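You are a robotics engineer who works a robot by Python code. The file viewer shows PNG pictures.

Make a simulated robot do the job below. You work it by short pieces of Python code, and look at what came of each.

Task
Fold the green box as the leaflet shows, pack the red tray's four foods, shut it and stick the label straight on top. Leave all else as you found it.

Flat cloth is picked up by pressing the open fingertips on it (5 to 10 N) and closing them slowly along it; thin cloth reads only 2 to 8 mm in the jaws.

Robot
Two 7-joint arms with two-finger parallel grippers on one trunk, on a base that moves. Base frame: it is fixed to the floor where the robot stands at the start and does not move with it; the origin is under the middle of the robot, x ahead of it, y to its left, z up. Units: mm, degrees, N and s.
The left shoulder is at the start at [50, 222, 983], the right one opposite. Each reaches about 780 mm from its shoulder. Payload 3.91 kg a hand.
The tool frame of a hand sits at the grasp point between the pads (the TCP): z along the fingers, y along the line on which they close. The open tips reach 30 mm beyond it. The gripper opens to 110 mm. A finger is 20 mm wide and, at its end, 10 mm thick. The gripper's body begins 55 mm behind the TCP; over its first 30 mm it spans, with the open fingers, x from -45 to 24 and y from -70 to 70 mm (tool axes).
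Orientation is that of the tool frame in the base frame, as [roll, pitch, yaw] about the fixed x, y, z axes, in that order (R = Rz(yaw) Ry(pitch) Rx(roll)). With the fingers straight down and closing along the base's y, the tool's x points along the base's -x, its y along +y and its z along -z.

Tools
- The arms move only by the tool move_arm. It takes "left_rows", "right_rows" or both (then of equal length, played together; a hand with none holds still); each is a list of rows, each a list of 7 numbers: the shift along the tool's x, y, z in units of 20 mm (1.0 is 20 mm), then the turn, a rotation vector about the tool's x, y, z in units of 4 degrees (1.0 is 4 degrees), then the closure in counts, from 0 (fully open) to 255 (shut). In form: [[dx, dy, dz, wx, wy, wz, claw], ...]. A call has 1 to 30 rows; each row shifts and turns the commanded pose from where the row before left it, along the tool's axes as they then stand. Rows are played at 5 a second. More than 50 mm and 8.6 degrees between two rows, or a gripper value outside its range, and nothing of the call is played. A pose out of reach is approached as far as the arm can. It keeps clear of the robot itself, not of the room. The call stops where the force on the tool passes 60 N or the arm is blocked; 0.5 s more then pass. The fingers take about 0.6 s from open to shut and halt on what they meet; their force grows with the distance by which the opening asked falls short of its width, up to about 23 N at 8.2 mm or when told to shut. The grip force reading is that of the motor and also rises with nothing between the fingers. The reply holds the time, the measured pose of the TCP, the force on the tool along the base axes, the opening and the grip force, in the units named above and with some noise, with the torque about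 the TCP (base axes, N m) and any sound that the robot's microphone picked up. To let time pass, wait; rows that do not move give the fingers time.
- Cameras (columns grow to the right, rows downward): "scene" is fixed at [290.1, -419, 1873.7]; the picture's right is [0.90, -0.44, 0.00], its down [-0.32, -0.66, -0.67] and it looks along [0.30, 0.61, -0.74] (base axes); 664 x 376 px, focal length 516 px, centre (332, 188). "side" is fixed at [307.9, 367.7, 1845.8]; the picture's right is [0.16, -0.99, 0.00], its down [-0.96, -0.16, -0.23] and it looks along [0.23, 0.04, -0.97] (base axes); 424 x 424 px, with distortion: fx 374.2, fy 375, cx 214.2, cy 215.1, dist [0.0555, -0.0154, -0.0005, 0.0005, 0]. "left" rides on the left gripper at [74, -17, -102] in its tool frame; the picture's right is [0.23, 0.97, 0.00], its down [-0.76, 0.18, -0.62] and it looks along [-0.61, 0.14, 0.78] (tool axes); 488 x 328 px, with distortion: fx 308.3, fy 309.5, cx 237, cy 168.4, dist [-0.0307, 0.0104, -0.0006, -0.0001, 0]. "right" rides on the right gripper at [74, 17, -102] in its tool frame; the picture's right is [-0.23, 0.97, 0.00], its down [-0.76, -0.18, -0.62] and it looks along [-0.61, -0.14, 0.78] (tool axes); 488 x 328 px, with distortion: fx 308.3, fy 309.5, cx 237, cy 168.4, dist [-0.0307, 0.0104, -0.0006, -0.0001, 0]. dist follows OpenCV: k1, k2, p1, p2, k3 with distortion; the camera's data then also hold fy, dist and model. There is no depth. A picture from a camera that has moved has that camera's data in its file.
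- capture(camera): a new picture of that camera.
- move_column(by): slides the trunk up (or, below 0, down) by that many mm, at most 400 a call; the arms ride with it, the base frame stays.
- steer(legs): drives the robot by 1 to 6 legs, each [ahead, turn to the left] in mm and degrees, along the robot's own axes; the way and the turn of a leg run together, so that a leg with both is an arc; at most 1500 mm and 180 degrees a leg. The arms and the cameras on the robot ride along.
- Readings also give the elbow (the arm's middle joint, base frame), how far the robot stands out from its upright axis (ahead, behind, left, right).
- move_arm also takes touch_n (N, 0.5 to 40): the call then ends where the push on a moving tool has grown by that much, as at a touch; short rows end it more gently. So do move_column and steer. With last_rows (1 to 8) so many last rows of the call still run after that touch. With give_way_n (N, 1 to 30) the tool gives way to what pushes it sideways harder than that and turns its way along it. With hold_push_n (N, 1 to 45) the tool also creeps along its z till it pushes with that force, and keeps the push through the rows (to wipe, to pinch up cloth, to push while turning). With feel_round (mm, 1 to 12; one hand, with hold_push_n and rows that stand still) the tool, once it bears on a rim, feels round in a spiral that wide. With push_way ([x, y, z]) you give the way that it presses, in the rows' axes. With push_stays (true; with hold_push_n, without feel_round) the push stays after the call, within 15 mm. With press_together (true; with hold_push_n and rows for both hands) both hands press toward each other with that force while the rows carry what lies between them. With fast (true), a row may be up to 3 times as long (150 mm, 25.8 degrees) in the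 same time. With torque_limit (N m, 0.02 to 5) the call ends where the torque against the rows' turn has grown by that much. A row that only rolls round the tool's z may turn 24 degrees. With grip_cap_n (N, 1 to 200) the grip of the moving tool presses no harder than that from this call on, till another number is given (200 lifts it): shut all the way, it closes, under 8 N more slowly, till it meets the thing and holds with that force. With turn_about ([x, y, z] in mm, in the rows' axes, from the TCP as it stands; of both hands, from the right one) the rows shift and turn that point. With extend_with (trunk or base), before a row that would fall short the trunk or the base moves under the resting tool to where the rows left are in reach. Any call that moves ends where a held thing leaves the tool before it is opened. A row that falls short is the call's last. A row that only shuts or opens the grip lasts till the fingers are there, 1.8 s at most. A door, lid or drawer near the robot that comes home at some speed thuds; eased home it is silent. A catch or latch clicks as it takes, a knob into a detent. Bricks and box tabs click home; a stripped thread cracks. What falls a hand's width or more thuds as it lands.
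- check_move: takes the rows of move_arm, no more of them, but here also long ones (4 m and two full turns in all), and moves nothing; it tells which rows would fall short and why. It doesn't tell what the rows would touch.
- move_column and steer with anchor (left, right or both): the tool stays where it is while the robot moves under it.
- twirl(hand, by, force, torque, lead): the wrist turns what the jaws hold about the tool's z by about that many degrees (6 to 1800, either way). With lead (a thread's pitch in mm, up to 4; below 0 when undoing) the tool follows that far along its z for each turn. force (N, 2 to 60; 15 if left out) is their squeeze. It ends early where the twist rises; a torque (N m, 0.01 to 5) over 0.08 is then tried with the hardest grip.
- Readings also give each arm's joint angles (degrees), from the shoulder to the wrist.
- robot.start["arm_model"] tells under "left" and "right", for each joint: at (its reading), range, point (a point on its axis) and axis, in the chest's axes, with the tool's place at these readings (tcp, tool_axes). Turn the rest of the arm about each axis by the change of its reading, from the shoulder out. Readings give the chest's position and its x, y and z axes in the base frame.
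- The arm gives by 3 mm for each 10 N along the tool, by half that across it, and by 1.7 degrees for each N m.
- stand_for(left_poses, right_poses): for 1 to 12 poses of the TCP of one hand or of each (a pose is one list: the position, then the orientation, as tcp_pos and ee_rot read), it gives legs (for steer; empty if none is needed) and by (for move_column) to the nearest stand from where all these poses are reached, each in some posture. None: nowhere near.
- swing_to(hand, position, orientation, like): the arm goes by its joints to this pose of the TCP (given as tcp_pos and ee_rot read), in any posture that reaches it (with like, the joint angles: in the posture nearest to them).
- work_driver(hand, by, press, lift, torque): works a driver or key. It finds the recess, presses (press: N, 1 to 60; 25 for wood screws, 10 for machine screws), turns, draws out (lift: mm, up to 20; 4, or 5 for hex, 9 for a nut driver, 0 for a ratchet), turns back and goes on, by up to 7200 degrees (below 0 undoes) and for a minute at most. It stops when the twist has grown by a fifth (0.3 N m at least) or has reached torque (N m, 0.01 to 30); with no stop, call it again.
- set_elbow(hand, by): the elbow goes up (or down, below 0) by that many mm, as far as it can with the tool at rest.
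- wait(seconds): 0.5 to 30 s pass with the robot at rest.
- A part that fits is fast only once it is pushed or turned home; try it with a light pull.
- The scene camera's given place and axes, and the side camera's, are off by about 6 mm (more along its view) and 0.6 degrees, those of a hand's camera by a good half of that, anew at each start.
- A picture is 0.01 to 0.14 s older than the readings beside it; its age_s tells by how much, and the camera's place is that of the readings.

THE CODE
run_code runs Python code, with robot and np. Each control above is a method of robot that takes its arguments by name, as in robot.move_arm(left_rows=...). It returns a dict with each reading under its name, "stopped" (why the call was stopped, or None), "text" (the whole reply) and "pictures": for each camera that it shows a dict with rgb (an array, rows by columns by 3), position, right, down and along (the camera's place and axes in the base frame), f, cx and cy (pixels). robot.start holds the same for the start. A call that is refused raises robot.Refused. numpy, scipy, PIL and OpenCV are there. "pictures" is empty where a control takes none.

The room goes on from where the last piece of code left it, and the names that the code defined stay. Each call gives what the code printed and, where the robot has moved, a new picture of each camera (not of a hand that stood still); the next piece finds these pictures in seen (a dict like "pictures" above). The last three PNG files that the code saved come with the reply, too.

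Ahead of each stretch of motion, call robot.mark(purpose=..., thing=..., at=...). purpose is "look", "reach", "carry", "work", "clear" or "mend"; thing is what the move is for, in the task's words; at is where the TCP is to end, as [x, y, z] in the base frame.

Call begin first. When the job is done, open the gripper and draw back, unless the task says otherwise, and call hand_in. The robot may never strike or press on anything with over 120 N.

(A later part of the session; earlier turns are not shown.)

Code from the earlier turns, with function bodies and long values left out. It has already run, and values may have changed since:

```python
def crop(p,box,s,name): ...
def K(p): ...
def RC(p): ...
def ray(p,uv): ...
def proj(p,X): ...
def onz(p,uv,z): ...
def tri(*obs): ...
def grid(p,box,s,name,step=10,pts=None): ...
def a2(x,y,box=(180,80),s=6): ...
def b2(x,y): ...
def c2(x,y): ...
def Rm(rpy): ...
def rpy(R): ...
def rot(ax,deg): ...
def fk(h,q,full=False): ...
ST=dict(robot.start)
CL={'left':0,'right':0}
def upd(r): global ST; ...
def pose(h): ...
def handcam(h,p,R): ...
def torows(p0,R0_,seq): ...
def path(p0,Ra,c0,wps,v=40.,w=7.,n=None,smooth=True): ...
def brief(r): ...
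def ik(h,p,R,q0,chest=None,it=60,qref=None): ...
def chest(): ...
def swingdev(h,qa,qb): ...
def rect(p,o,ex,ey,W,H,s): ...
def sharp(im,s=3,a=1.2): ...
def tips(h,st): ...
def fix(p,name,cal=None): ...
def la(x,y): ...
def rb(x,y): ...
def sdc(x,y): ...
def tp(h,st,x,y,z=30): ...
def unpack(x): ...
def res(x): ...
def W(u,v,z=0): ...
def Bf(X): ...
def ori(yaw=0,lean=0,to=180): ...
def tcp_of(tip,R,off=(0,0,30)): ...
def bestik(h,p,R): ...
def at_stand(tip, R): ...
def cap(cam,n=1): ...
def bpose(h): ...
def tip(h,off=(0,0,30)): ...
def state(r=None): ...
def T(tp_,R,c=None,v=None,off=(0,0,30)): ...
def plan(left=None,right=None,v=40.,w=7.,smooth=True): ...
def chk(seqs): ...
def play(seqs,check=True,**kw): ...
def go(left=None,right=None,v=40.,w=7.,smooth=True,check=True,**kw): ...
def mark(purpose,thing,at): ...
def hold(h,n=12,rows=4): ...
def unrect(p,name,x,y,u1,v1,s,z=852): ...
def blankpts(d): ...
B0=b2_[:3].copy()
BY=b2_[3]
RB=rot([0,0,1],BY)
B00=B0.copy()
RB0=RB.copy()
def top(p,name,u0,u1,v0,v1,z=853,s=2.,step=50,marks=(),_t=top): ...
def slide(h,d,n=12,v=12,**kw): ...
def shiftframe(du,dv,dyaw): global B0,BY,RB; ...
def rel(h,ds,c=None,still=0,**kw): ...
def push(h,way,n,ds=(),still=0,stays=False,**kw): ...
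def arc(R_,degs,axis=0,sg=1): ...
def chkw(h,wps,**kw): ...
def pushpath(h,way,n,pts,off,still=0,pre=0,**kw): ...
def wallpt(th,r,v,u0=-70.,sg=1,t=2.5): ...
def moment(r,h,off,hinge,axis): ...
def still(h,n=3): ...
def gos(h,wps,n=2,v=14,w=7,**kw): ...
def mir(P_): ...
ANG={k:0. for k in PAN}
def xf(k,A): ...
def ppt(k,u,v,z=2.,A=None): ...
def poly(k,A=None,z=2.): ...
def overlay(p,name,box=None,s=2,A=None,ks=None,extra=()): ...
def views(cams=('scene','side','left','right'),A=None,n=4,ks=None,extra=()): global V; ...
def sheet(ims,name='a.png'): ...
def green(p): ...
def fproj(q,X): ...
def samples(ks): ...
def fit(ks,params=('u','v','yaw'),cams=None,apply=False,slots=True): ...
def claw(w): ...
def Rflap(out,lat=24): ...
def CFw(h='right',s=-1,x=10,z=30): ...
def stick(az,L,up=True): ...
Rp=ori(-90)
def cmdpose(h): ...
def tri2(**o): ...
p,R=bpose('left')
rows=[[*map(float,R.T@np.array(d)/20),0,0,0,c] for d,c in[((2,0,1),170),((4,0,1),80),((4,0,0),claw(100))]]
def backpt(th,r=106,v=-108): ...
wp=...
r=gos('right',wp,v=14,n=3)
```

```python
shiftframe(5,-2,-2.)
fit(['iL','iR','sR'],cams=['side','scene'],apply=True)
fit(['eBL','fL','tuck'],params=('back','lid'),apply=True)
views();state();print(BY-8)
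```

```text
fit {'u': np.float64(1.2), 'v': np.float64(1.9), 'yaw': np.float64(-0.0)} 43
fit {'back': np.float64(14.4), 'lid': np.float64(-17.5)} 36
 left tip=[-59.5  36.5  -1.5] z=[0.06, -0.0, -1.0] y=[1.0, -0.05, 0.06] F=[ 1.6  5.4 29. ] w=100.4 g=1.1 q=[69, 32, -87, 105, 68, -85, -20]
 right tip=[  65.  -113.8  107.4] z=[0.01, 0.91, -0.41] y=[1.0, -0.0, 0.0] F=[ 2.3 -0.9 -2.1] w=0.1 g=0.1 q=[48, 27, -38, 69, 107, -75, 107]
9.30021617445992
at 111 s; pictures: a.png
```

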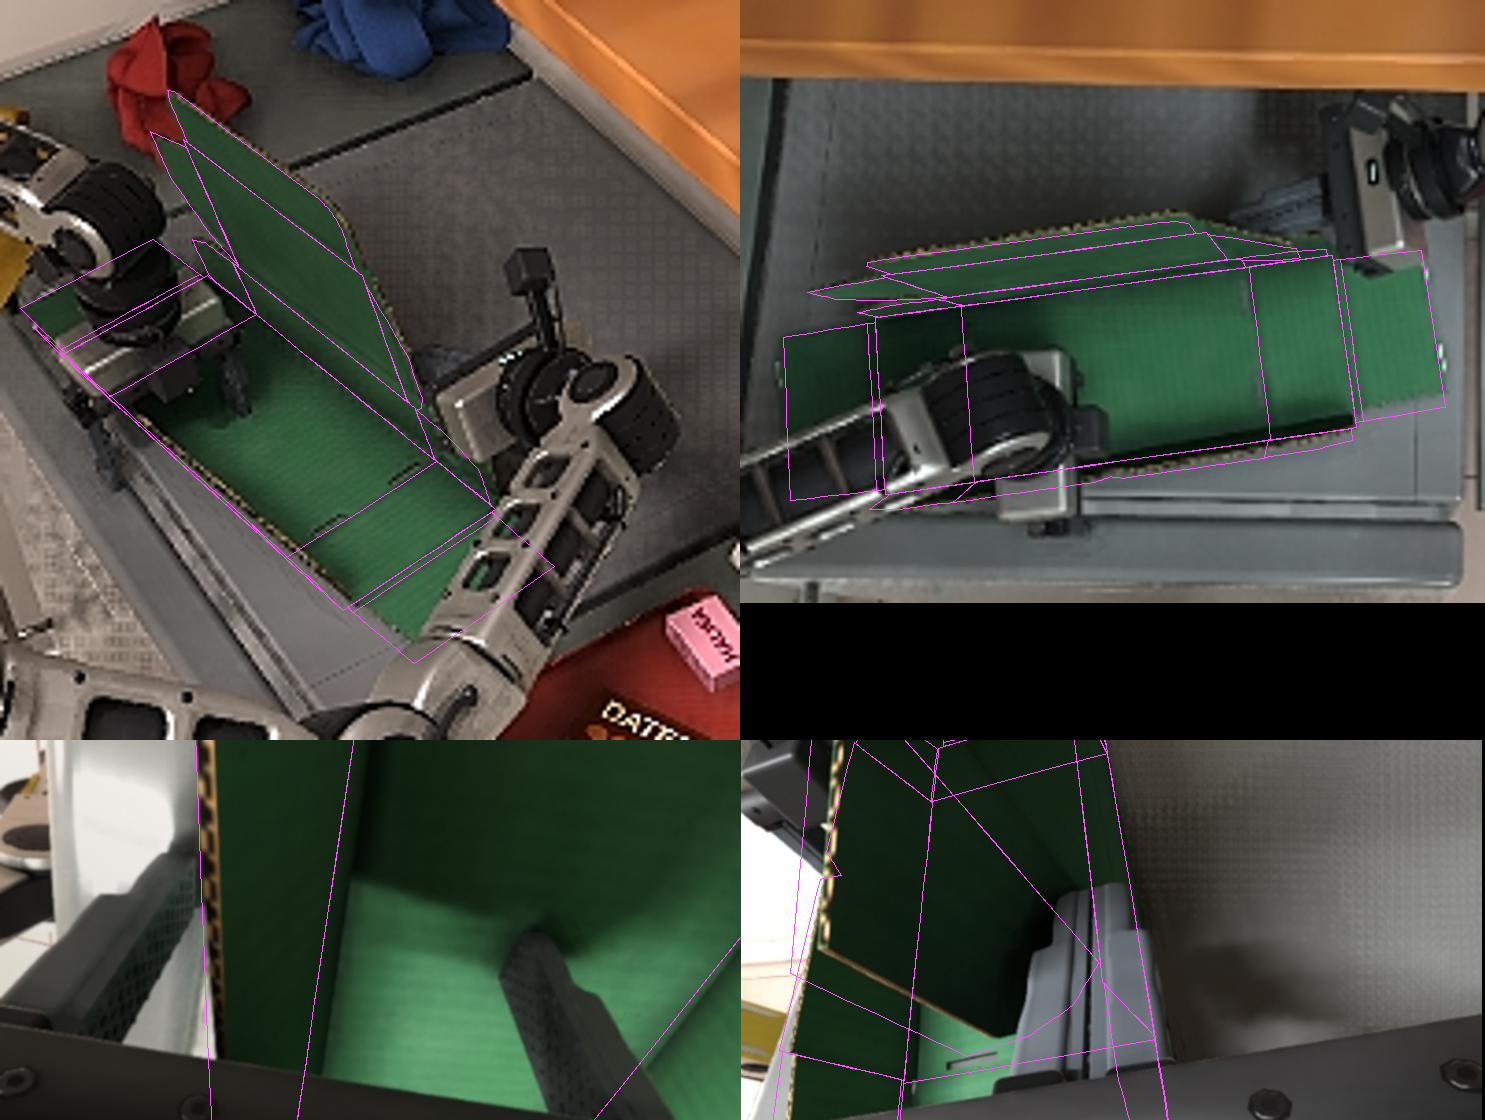

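```python
print(RB.T@ST['left_moment'])
mark('work','green box back wall',tcp_of(backpt(33,104,-110),stick(82,62)))
r=gos('right',[T(backpt(t,104,-110),stick(a,L)) for t,a,L in[(72,89,66),(52,85,64),(33,81,62)]],v=20,n=2);state(r)
ANG.update(back=42,lid=2,fR=15)
V={c:cap(c,4) for c in('scene','side','right','left')}
fit(['iL','iR','sL','sR','eBL','eBR','fL','tuck','fR'],params=('u','v','yaw','back','lid','fR'),apply=True);views();print(ANG)
```

```text
[ 0.1 -1.4  0.5]
t=113.8 right joints allow a turn about the tool's z of: [80.0, -260.0]
 left tip=[-59.5  36.5  -1.4] z=[0.06, -0.0, -1.0] y=[1.0, -0.05, 0.06] F=[ 1.5  5.4 28. ] w=100.4 g=0.4 q=[69, 32, -87, 105, 68, -85, -20]
 right tip=[ 159.8 -110.2   55.8] z=[0.13, 0.88, -0.46] y=[0.99, -0.15, -0.0] F=[ 0.2 -0.5 -0.8] w=0.2 g=0.1 q=[62, 10, -39, 26, 102, -73, 90]
fit {'u': np.float64(6.0), 'v': np.float64(-0.1), 'yaw': np.float64(1.5), 'back': np.float64(9.0), 'lid': np.float64(-3.9), 'fR': np.float64(2.0)} 189
{'base': 0.0, 'front': 68, 'back': np.float64(50.98691680117806), 'eFL': 0.0, 'eFR': 0.0, 'eBL': 0.0, 'eBR': 0.0, 'lid': np.float64(-1.8577365247593223), 'tuck': 0.0, 'fL': 0.0, 'fR': np.float64(17.047310980362735), 'sL': 0.0, 'pL': 0.0, 'iL': 0.0, 'sR': 0.0, 'pR': 0.0, 'iR': 0.0}
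at 114 s; pictures: scene, right, side, a.png
```

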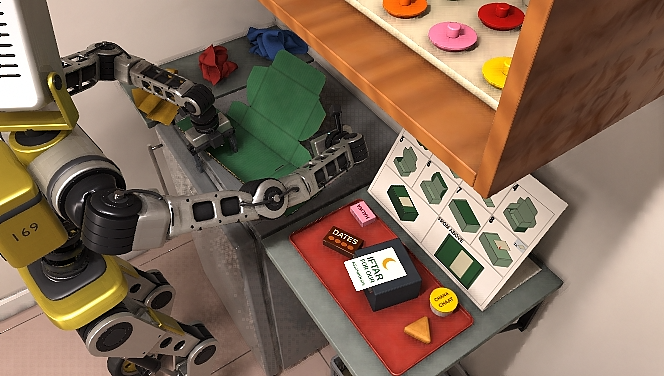

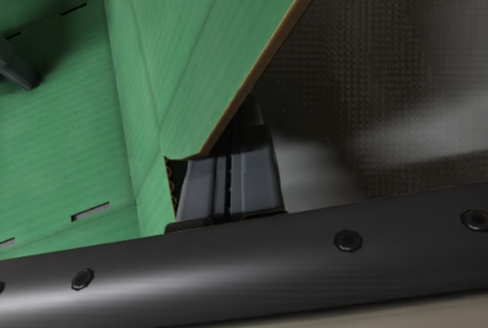

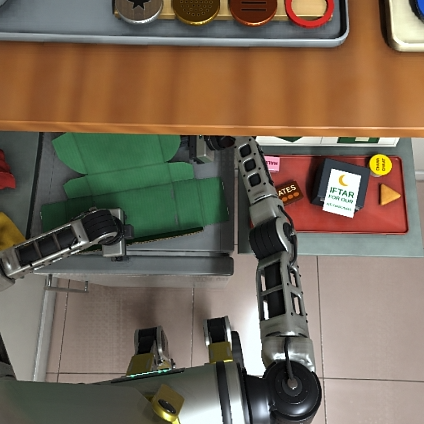

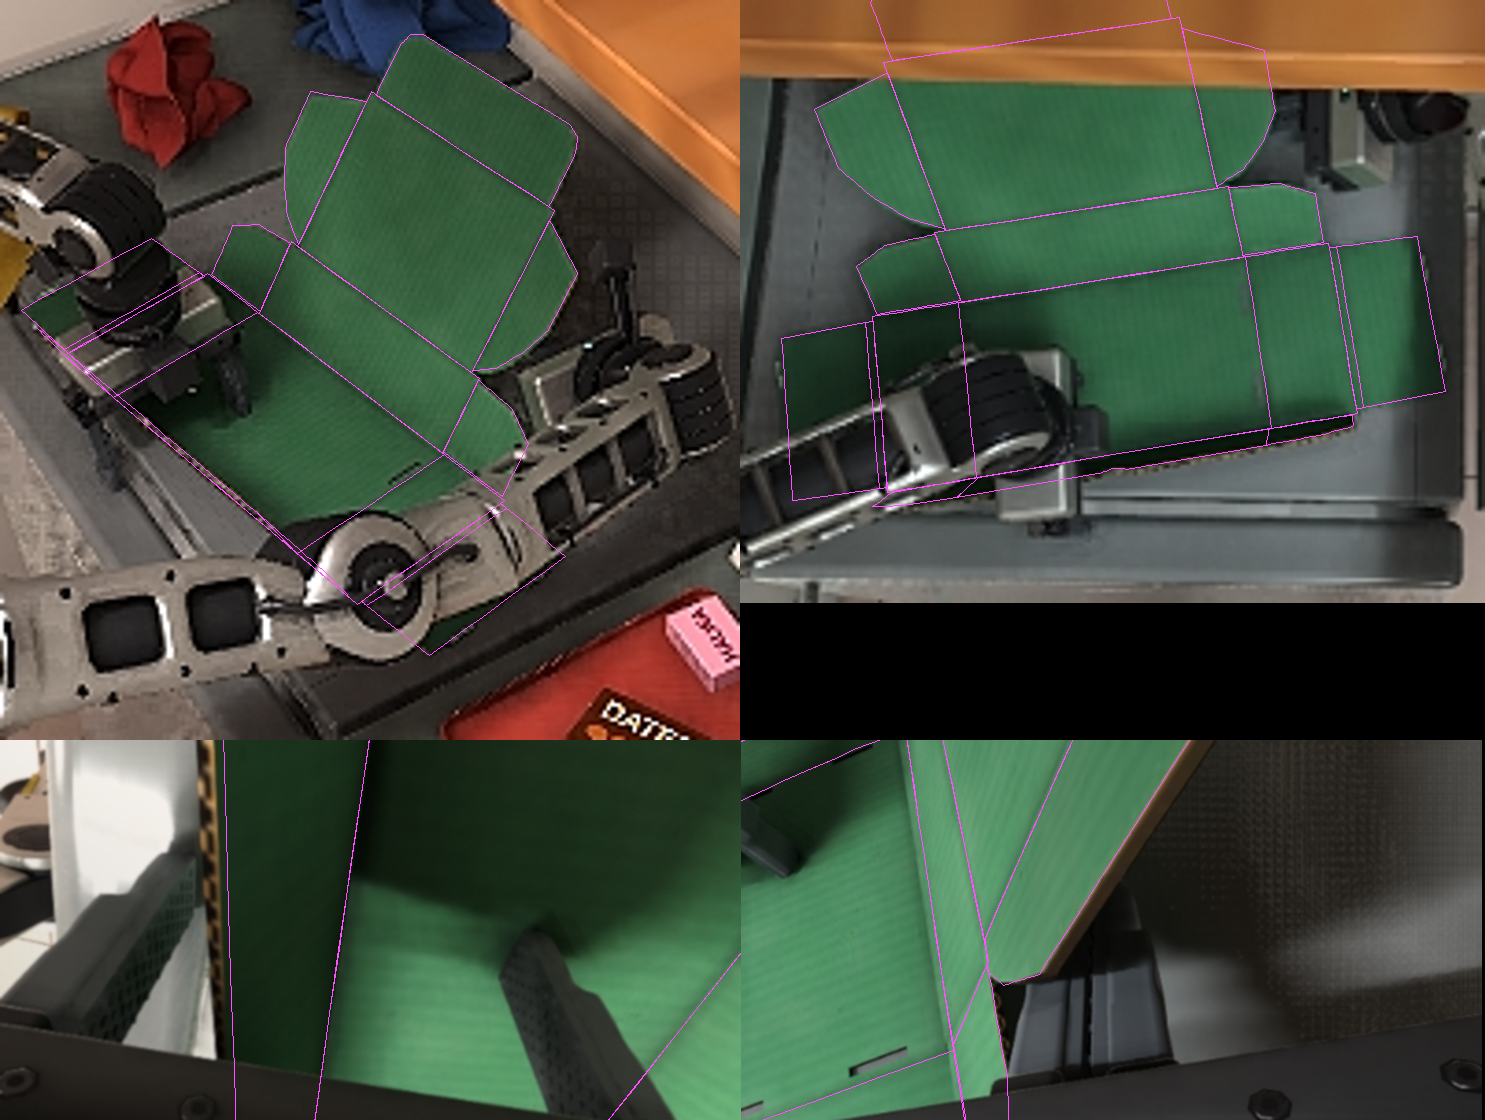

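```python
RLo=ori(-90,8,90)
mark('reach','green box',tcp_of((12,222,2),RLo))
r=go(left=[T((-62,42,40),Rp,v=25),T((-52,75,82),Rp),T((8,200,65),RLo,claw(72)),T((12,222,22),RLo,v=25)],v=35);state(r)
V={c:cap(c,3) for c in('scene','side','right','left')}
fit(['iL','iR','sL','sR','eBL','eBR','fL','tuck','fR'],params=('u','v','yaw','back','lid'),apply=True)
p=tip('left')
r=push('left',(0,0,-1),30,[(12-p[0],222-p[1],10-p[2]),(0,0,-4)],still=4,stays=True);state(r);print(RB.T@ST['left_moment'])
views()
```

```text
t=116.3 left joints allow a turn about the tool's z of: [110.0, -230.0]
 left tip=[ 10.5 221.7  17.7] z=[-0.06, -0.13, -0.99] y=[1.0, -0.02, -0.06] F=[-0.1  0.   0.4] w=72.0 g=0.0 q=[68, 51, -76, 84, 85, -84, -59]
 right tip=[ 152.3 -114.4   55.7] z=[0.16, 0.87, -0.46] y=[0.98, -0.18, -0.0] F=[-0.  -0.9 -0.5] w=0.4 g=0.1 q=[63, 10, -39, 24, 102, -74, 89]
fit {'u': np.float64(-4.8), 'v': np.float64(0.5), 'yaw': np.float64(0.3), 'back': np.float64(-1.6), 'lid': np.float64(-2.4)} 227
t=117.6 left joints allow a turn about the tool's z of: [110.0, -230.0]
 left tip=[ 13.8 222.3   3. ] z=[-0.02, -0.13, -0.99] y=[1.0, -0.02, -0.02] F=[-10.3   2.3  30.1] w=69.7 g=0.0 q=[66, 52, -76, 85, 83, -80, -58]
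 right tip=[ 154.3 -117.    55.4] z=[0.16, 0.87, -0.46] y=[0.98, -0.18, -0.0] F=[ 0.6 -1.4  0.4] w=0.3 g=0.1 q=[63, 10, -39, 24, 102, -74, 89]
[ 0.2 -0.8  0.1]
at 118 s; pictures: scene, left, side, a.png
```

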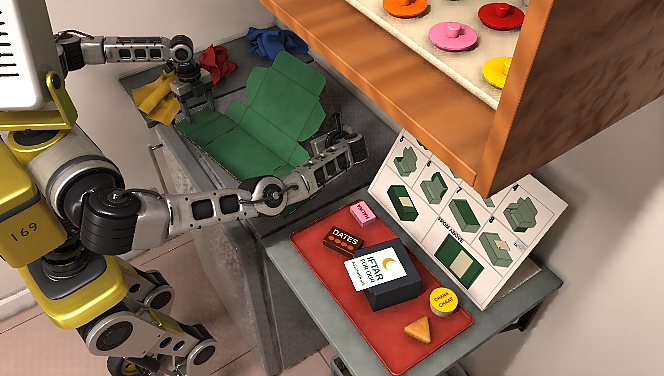

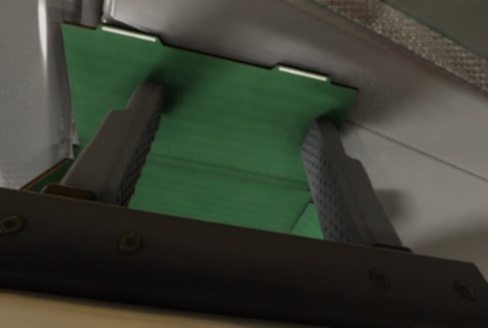

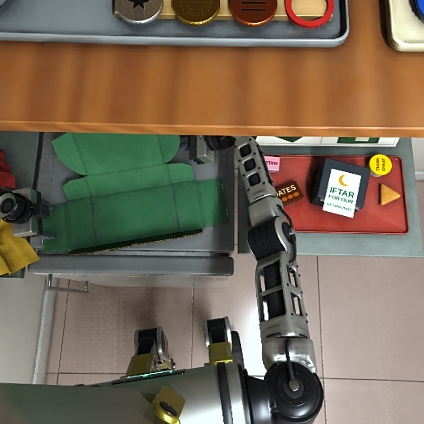

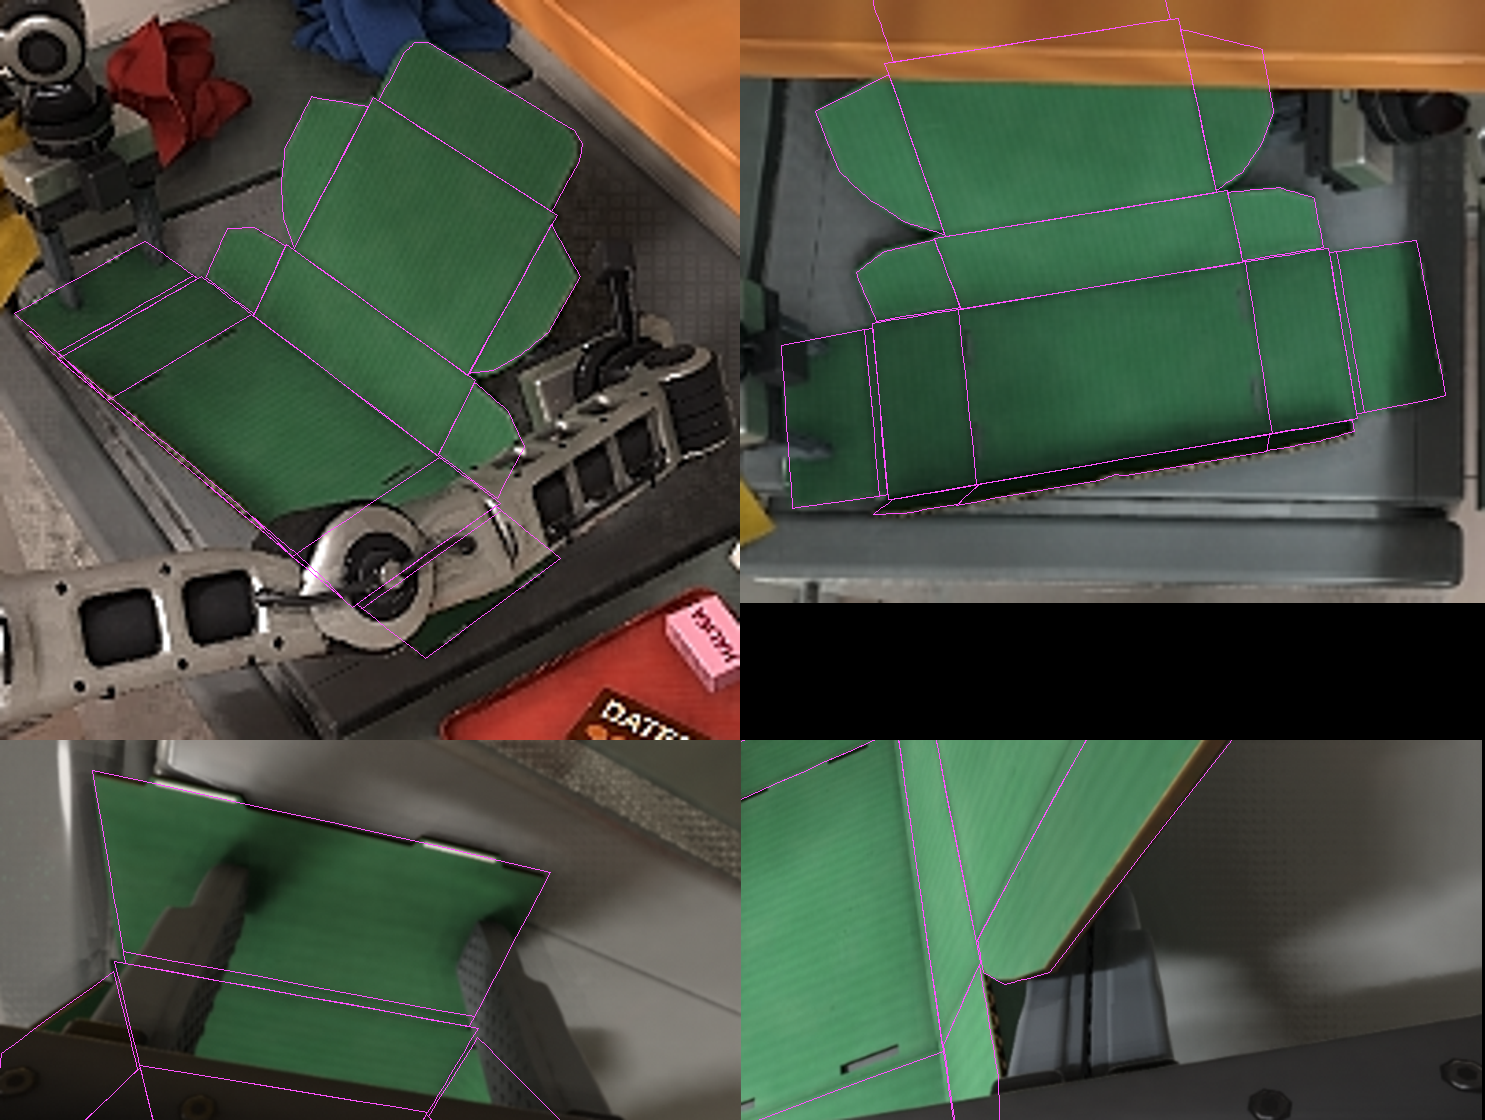

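```python
mark('work','green box back wall',tcp_of(backpt(164,106,-108),stick(92,62)))
r=gos('right',[T(backpt(t,106,-108),stick(a,L)) for t,a,L in[(50,84,63),(70,89,65),(90,92,66),(110,93,66),(130,93,65),(148,92,63),(164,92,61)]],v=17,n=4);state(r)
ANG.update(back=167,lid=3,fR=5,front=30)
views()
```

```text
t=121.3 right joints allow a turn about the tool's z of: [60.0, -280.0]
 left tip=[ 16.5 221.1   2.3] z=[-0.01, -0.14, -0.99] y=[1.0, -0.02, -0.01] F=[-0.3  0.6 28.6] w=71.8 g=0.0 q=[65, 52, -76, 85, 83, -80, -59]
 right tip=[ -32.8 -104.    47.4] z=[-0.03, 0.89, -0.46] y=[1.0, 0.04, 0.01] F=[-4.9  1.9 27.3] w=0.1 g=18.4 q=[33, 33, -39, 87, 103, -70, 108]
at 122 s; pictures: scene, right, side, a.png
```

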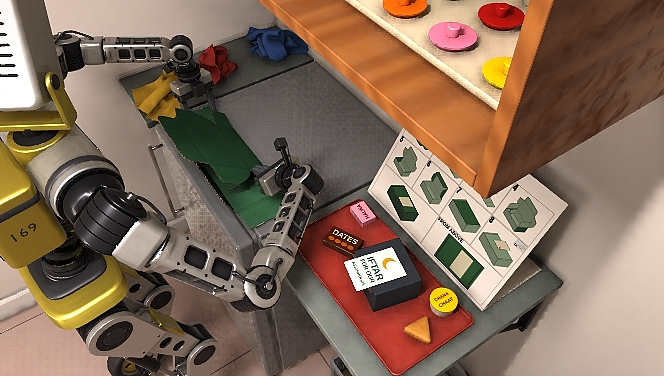

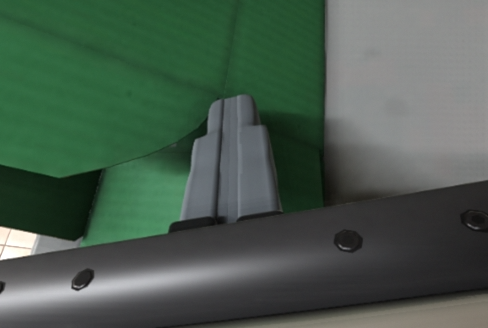

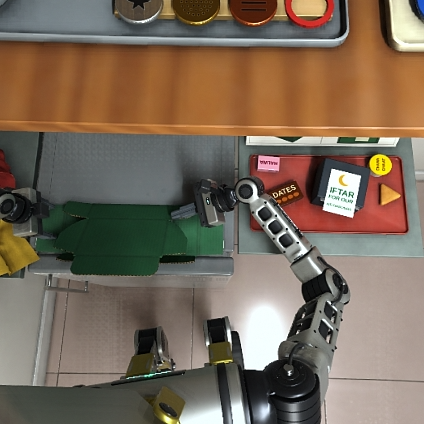

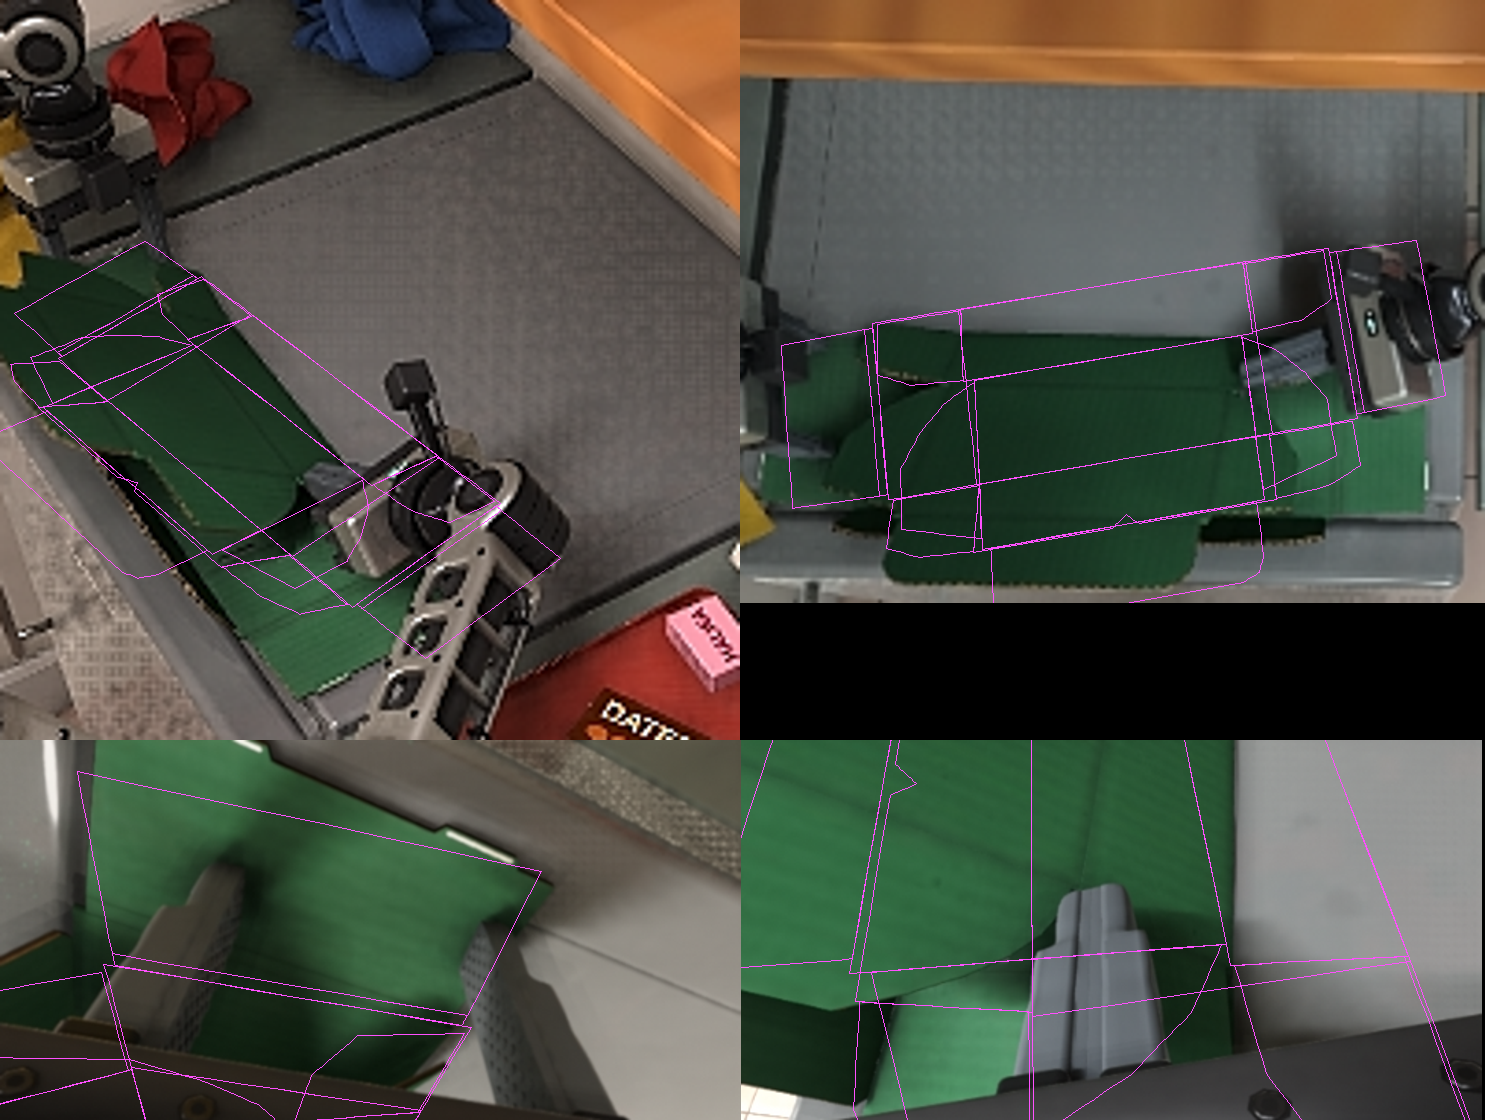

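```python
print(RB.T@ST['right_moment'])
# pivot about the left finger
piv=np.array([50,222,0]);a=-12.
d_=piv-rot([0,0,1],a)@piv
shiftframe(d_[0],d_[1],a);ANG.update(back=135,lid=-5,fR=10,front=68)
fit(['iL','iR','sR','eFL','eFR'],apply=True)
fit(['eBL','fL','tuck','fR'],params=('back','lid','fR'),apply=True)
views();state();print(ANG,BY-8,(B0-B00)@RB0)
```

```text
[0.6 0.2 0.1]
fit {'u': np.float64(5.6), 'v': np.float64(2.2), 'yaw': np.float64(1.1)} 104
fit {'back': np.float64(0.7), 'lid': np.float64(2.2), 'fR': np.float64(-35.3)} 20
 left tip=[ 16.1 211.7   2.3] z=[0.02, -0.13, -0.99] y=[0.99, 0.17, -0.01] F=[-0.4  0.6 28.6] w=71.8 g=0.0 q=[65, 52, -76, 85, 83, -80, -59]
 right tip=[  28.9 -116.9   47.4] z=[-0.2, 0.87, -0.46] y=[0.97, 0.23, 0.01] F=[-5.2  1.  27.3] w=0.1 g=18.4 q=[33, 33, -39, 87, 103, -70, 108]
{'base': 0.0, 'front': 68, 'back': np.float64(135.6674442761189), 'eFL': 0.0, 'eFR': 0.0, 'eBL': 0.0, 'eBR': 0.0, 'lid': np.float64(-2.824061995407279), 'tuck': 0.0, 'fL': 0.0, 'fR': np.float64(-25.345945979509338), 'sL': 0.0, 'pL': 0.0, 'iL': 0.0, 'sR': 0.0, 'pR': 0.0, 'iR': 0.0} 0.1724377450326422 [-83.9  13.7   0. ]
at 122 s; pictures: a.png
```

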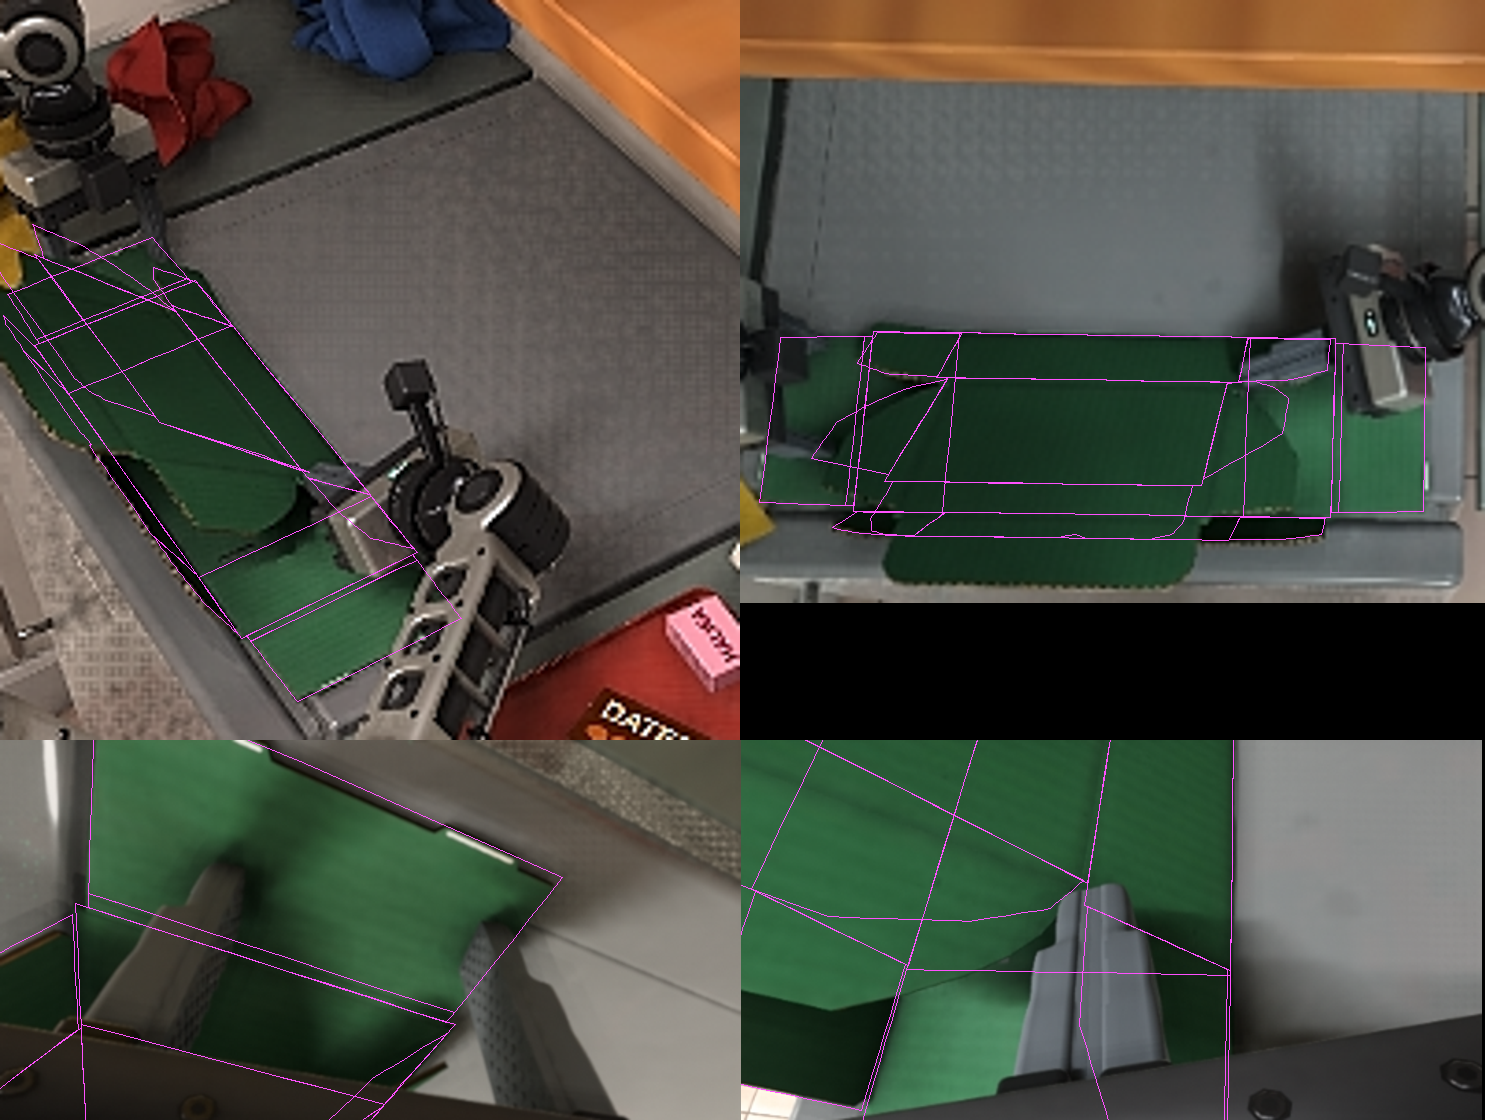

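```python
mark('work','green box back wall',tcp_of(backpt(62,95,-112),stick(90,63)))
r=rel('right',[(-1,0,5),(-1,0,5)],still=2);state(r)
r=upd(robot.wait(seconds=4));state(r)
```

```text
t=123.0 right joints allow a turn about the tool's z of: [60.0, -280.0]
 left tip=[ 16.4 211.8   2.4] z=[0.01, -0.14, -0.99] y=[0.99, 0.17, -0.01] F=[-2.8  0.3 29.9] w=71.4 g=0.1 q=[65, 52, -76, 85, 83, -80, -58]
 right tip=[  29.1 -117.    48. ] z=[-0.19, 0.86, -0.47] y=[0.98, 0.22, 0.0] F=[ 0.9  5.  11.6] w=0.1 g=18.4 q=[34, 34, -40, 89, 102, -68, 110]
t=127.0 
 left tip=[ 16.4 211.7   2.4] z=[0.01, -0.14, -0.99] y=[0.99, 0.17, -0.01] F=[-2.5 -0.  30.6] w=71.4 g=0.1 q=[65, 52, -76, 85, 83, -80, -58]
 right tip=[  29.  -117.1   47.9] z=[-0.19, 0.86, -0.47] y=[0.98, 0.22, 0.0] F=[ 0.1  4.1 12.2] w=0.1 g=18.2 q=[34, 34, -40, 89, 102, -68, 110]
at 127 s; pictures: scene, side
```

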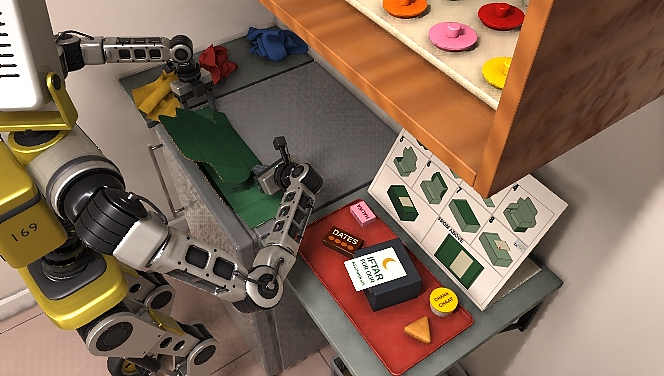

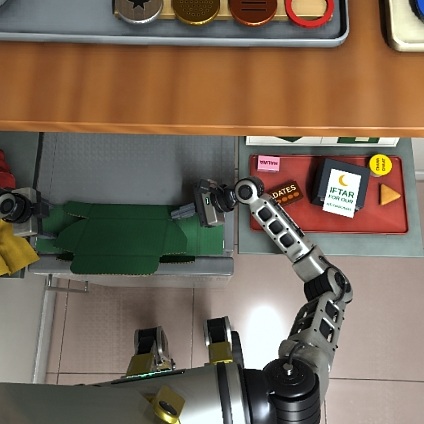

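```python
r=gos('right',[T(backpt(t,rr,v),stick(a,L)) for t,rr,v,a,L in[(116,68,-115,100,62),(92,78,-113,95,62),(66,84,-113,90,62),(42,86,-116,88,60)]],v=17,n=2);state(r)
ANG.update(back=64,lid=8,fR=10,front=68)
V={c:cap(c,4) for c in('scene','side','right','left')}
fit(['iL','iR','sL','sR','eBL','eBR','fL','tuck','fR'],params=('u','v','yaw','back','lid','fR'),apply=True);views();print(ANG)
```

```text
t=129.9 right joints allow a turn about the tool's z of: [50.0, -280.0]
 left tip=[ 16.6 211.8   2.4] z=[0.01, -0.14, -0.99] y=[0.99, 0.17, -0.01] F=[-3.9  0.2 30.9] w=71.4 g=0.1 q=[65, 52, -76, 85, 83, -80, -58]
 right tip=[ 134.5 -113.    58.8] z=[0.03, 0.86, -0.51] y=[1.0, -0.03, -0.0] F=[0.3 0.4 0.1] w=0.1 g=18.3 q=[43, 28, -40, 74, 96, -65, 116]
fit {'u': np.float64(-0.8), 'v': np.float64(-2.0), 'yaw': np.float64(-0.0), 'back': np.float64(16.8), 'lid': np.float64(-11.1), 'fR': np.float64(4.7)} 236
{'base': 0.0, 'front': 68, 'back': np.float64(80.82340960524084), 'eFL': 0.0, 'eFR': 0.0, 'eBL': 0.0, 'eBR': 0.0, 'lid': np.float64(-3.0737103795189036), 'tuck': 0.0, 'fL': 0.0, 'fR': np.float64(14.719731770130904), 'sL': 0.0, 'pL': 0.0, 'iL': 0.0, 'sR': 0.0, 'pR': 0.0, 'iR': 0.0}
at 130 s; pictures: scene, right, side, a.png
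```

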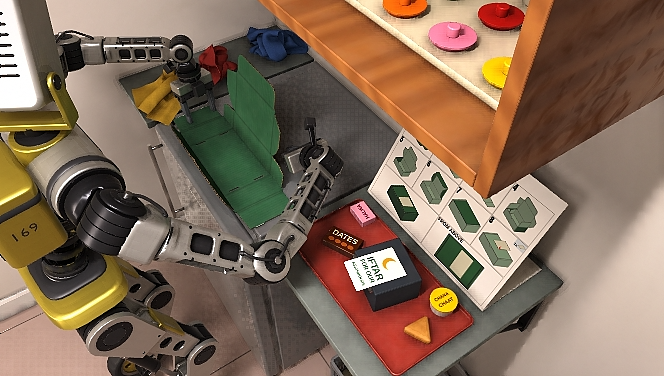

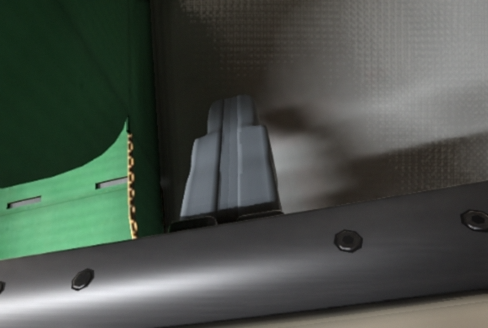

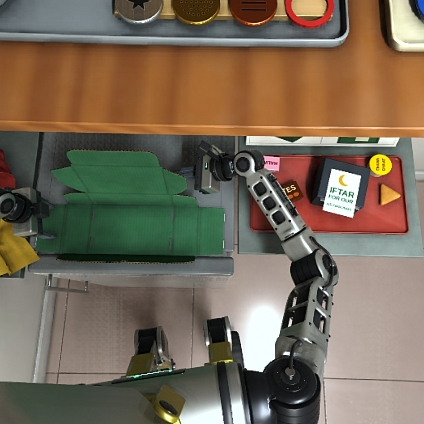

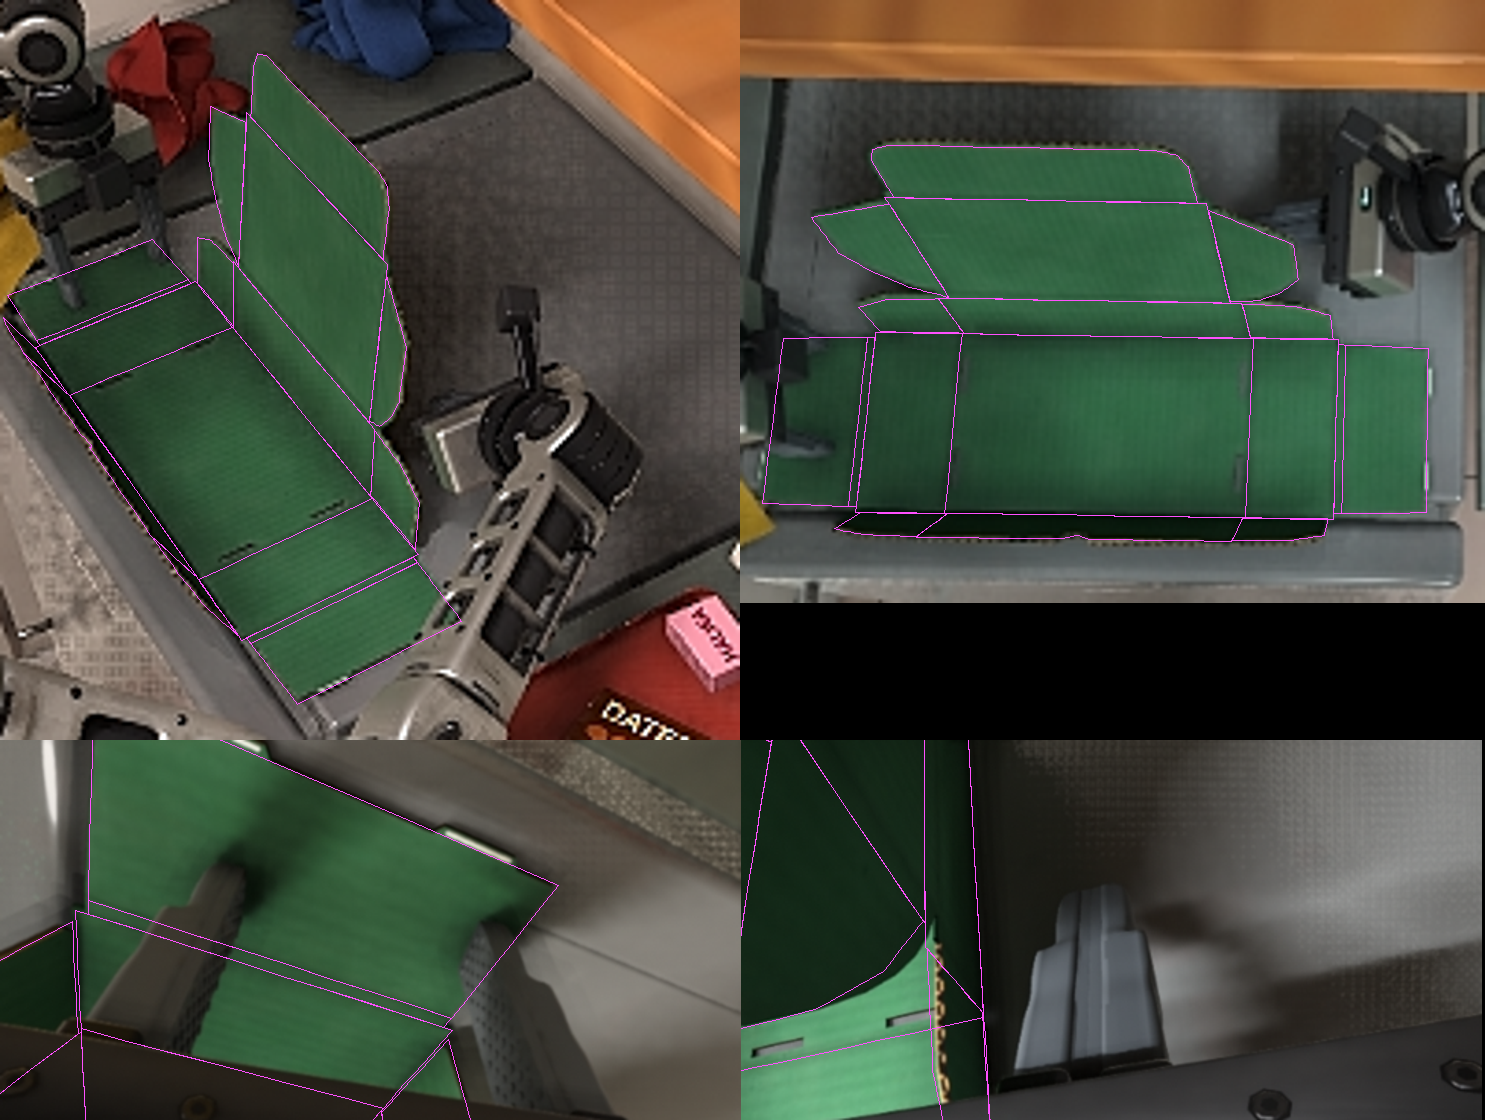

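```python
ANG['lid']=-2;ANG['back']=80
print(RB.T@ST['left_moment'])
p,R=bpose('left')
mark('work','green box',p)
r=pushpath('left',(0,0,-1),36,[((0,0,0),rot([0,1,0],-a)@R) for a in(1,2)],(0,0,30),still=2,push_stays=True);state(r);print(RB.T@ST['left_moment'])
def earpt(phi,fb,sd,r=47,off=10,z=20):
    """fb: +1 back, -1 front; sd: +1 left, -1 right"""
    a=np.radians(phi);s_=np.array([0,sd,0.]);n=np.array([-fb,0,0.])
    e=np.cos(a)*s_+np.sin(a)*n;m=-np.sin(a)*s_+np.cos(a)*n
    return np.array([70*fb,111.4*sd,z])+r*e-off*m
mark('work','green box back right ear',tcp_of(earpt(137,1,-1),stick(76,60)))
wp=[T((118,-148,32),stick(95,60)),T(earpt(-10,1,-1,44,16),stick(95,60))]+[T(earpt(ph,1,-1,47,o),stick(a,60)) for ph,o,a in[(15,13,95),(45,12,92),(75,9,87),(105,9,81),(138,11,76)]]
r=gos('right',wp,v=16,n=6);state(r)
ANG['eBR']=133;views()
```

```text
[ 0.4 -1.   0.1]
t=130.9 left joints allow a turn about the tool's z of: [110.0, -230.0]
 left tip=[ 17.1 213.7   2.2] z=[0.02, -0.13, -0.99] y=[0.99, 0.17, -0.0] F=[-0.4  0.9 36.5] w=71.4 g=0.0 q=[65, 52, -76, 86, 82, -79, -58]
 right tip=[ 136.9 -112.8   59.6] z=[0.03, 0.86, -0.51] y=[1.0, -0.03, -0.0] F=[-0.2  0.4 -0.5] w=0.1 g=18.1 q=[44, 28, -40, 74, 96, -65, 116]
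[ 0.2 -0.  -0. ]
t=134.8 right joints allow a turn about the tool's z of: [40.0, -360.0]
 left tip=[ 17.1 213.7   2.2] z=[0.02, -0.13, -0.99] y=[0.99, 0.17, -0.0] F=[ 0.1  1.7 36. ] w=71.4 g=0.0 q=[65, 52, -76, 86, 82, -79, -58]
 right tip=[ 28.9 -83.7  20.4] z=[0.22, 0.84, -0.5] y=[0.97, -0.25, 0.01] F=[-0.3 -0.2  0.3] w=0.1 g=18.0 q=[22, 35, -43, 106, 69, -43, 147]
at 135 s; pictures: scene, right, side, a.png
```

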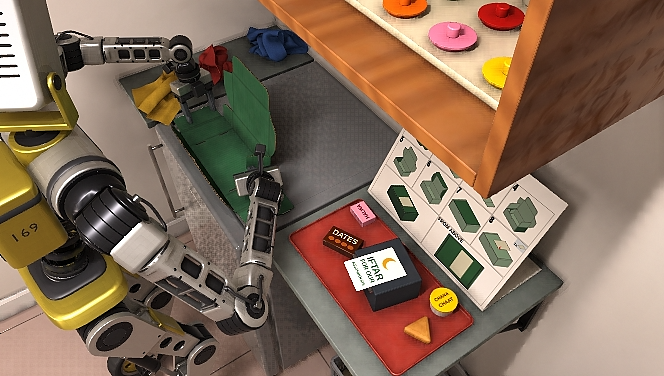

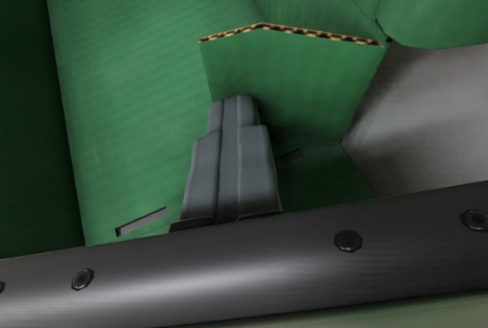

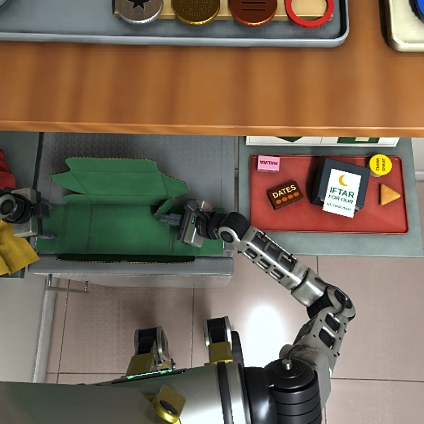

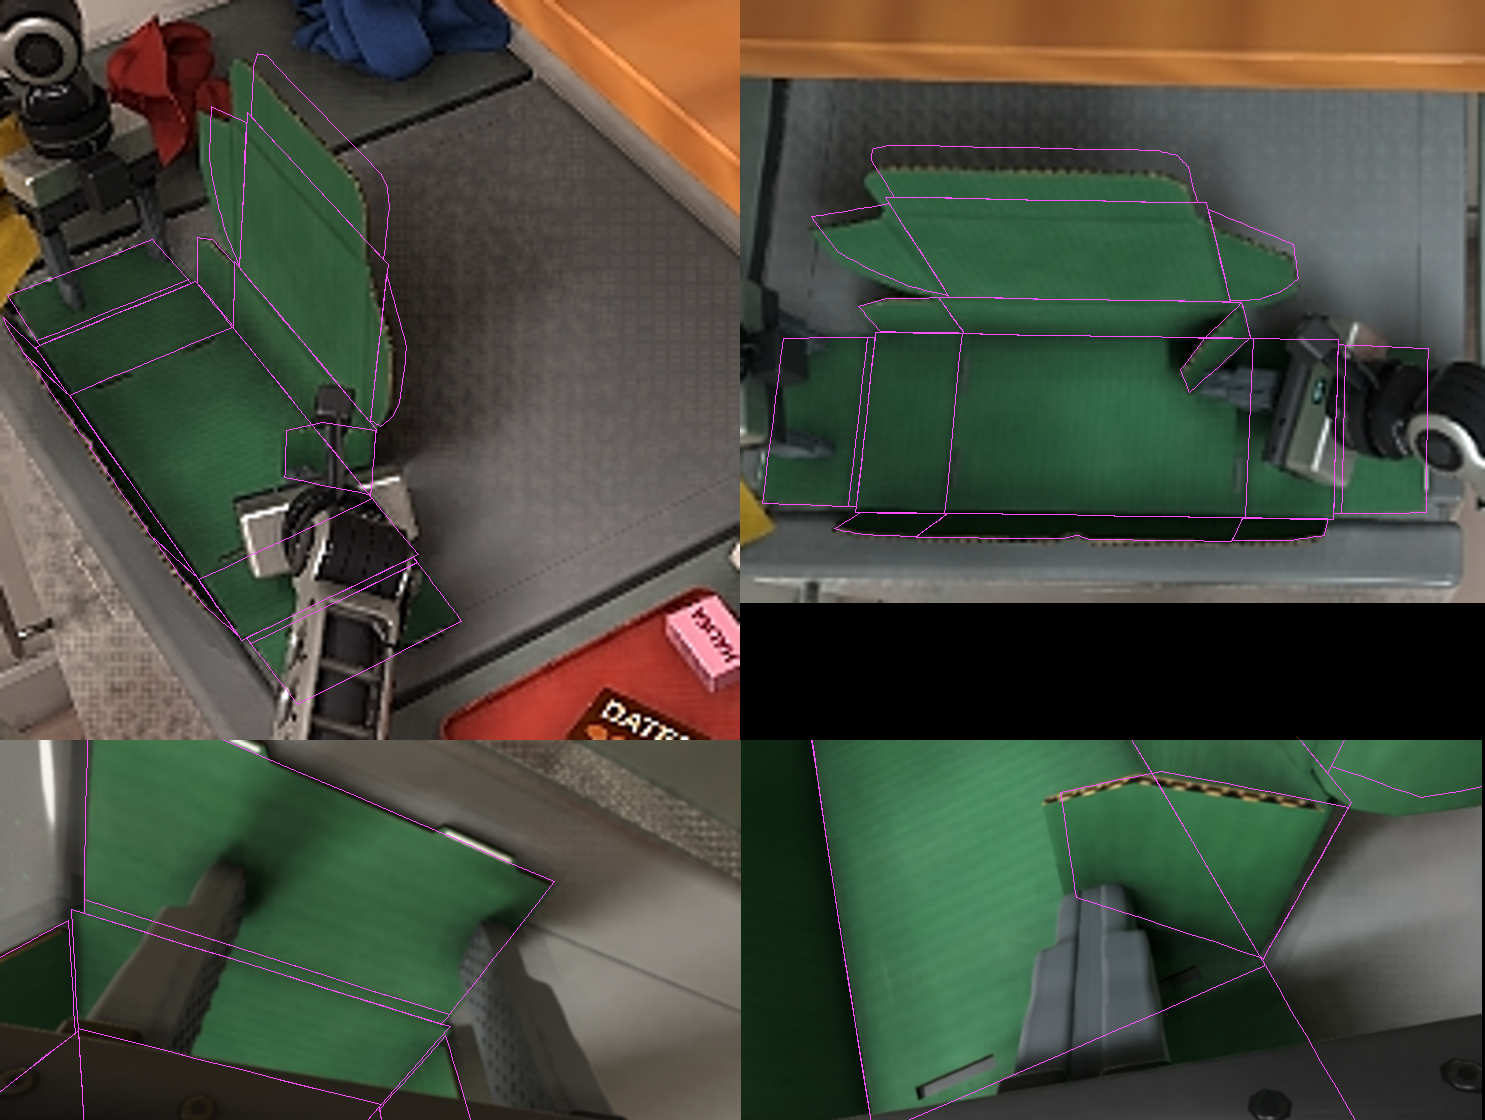

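```python
r=upd(robot.wait(seconds=1.5))
def fpt(th,v=40,r=48,t=14): return wallpt(th,r,v,t=t)
for az,L in[(62,50),(55,45),(70,50)]:
    RF=stick(az,L)
    wp=[T((14,-135,26),stick(80,60),v=20),T((-25,-135,80),stick(78,58)),T((-108,-20,88),RF),T(fpt(60),RF,v=20)]+[T(fpt(t),RF,v=13) for t in(80,100,116,130)]
    print(az,L,chkw('right',wp,v=35))
```

```text
62 50 (18, "right hand would fall short: row 9, 10, 11, 12, 13 (row 9: the arm would meet the robot's body; short by 15.0 mm and 2.0 degrees; another posture of the arm reaches the last pose; with extend_with the robot looks for a place from which the rows are in reach)")
55 45 (18, "right hand would fall short: row 8, 9, 10, 11, 12, 13 (row 8: the arm would meet the robot's body; short by 4.0 mm and 1.0 degrees; another posture of the arm reaches the last pose; with extend_with the robot looks for a place from which the rows are in reach)")
70 50 (18, "right hand would fall short: row 12, 13 (row 12: the arm would meet the robot's body; short by 10.0 mm and 0.0 degrees; another posture of the arm reaches the last pose; with extend_with the robot looks for a place from which the rows are in reach)")
at 136 s; pictures: scene, side
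```

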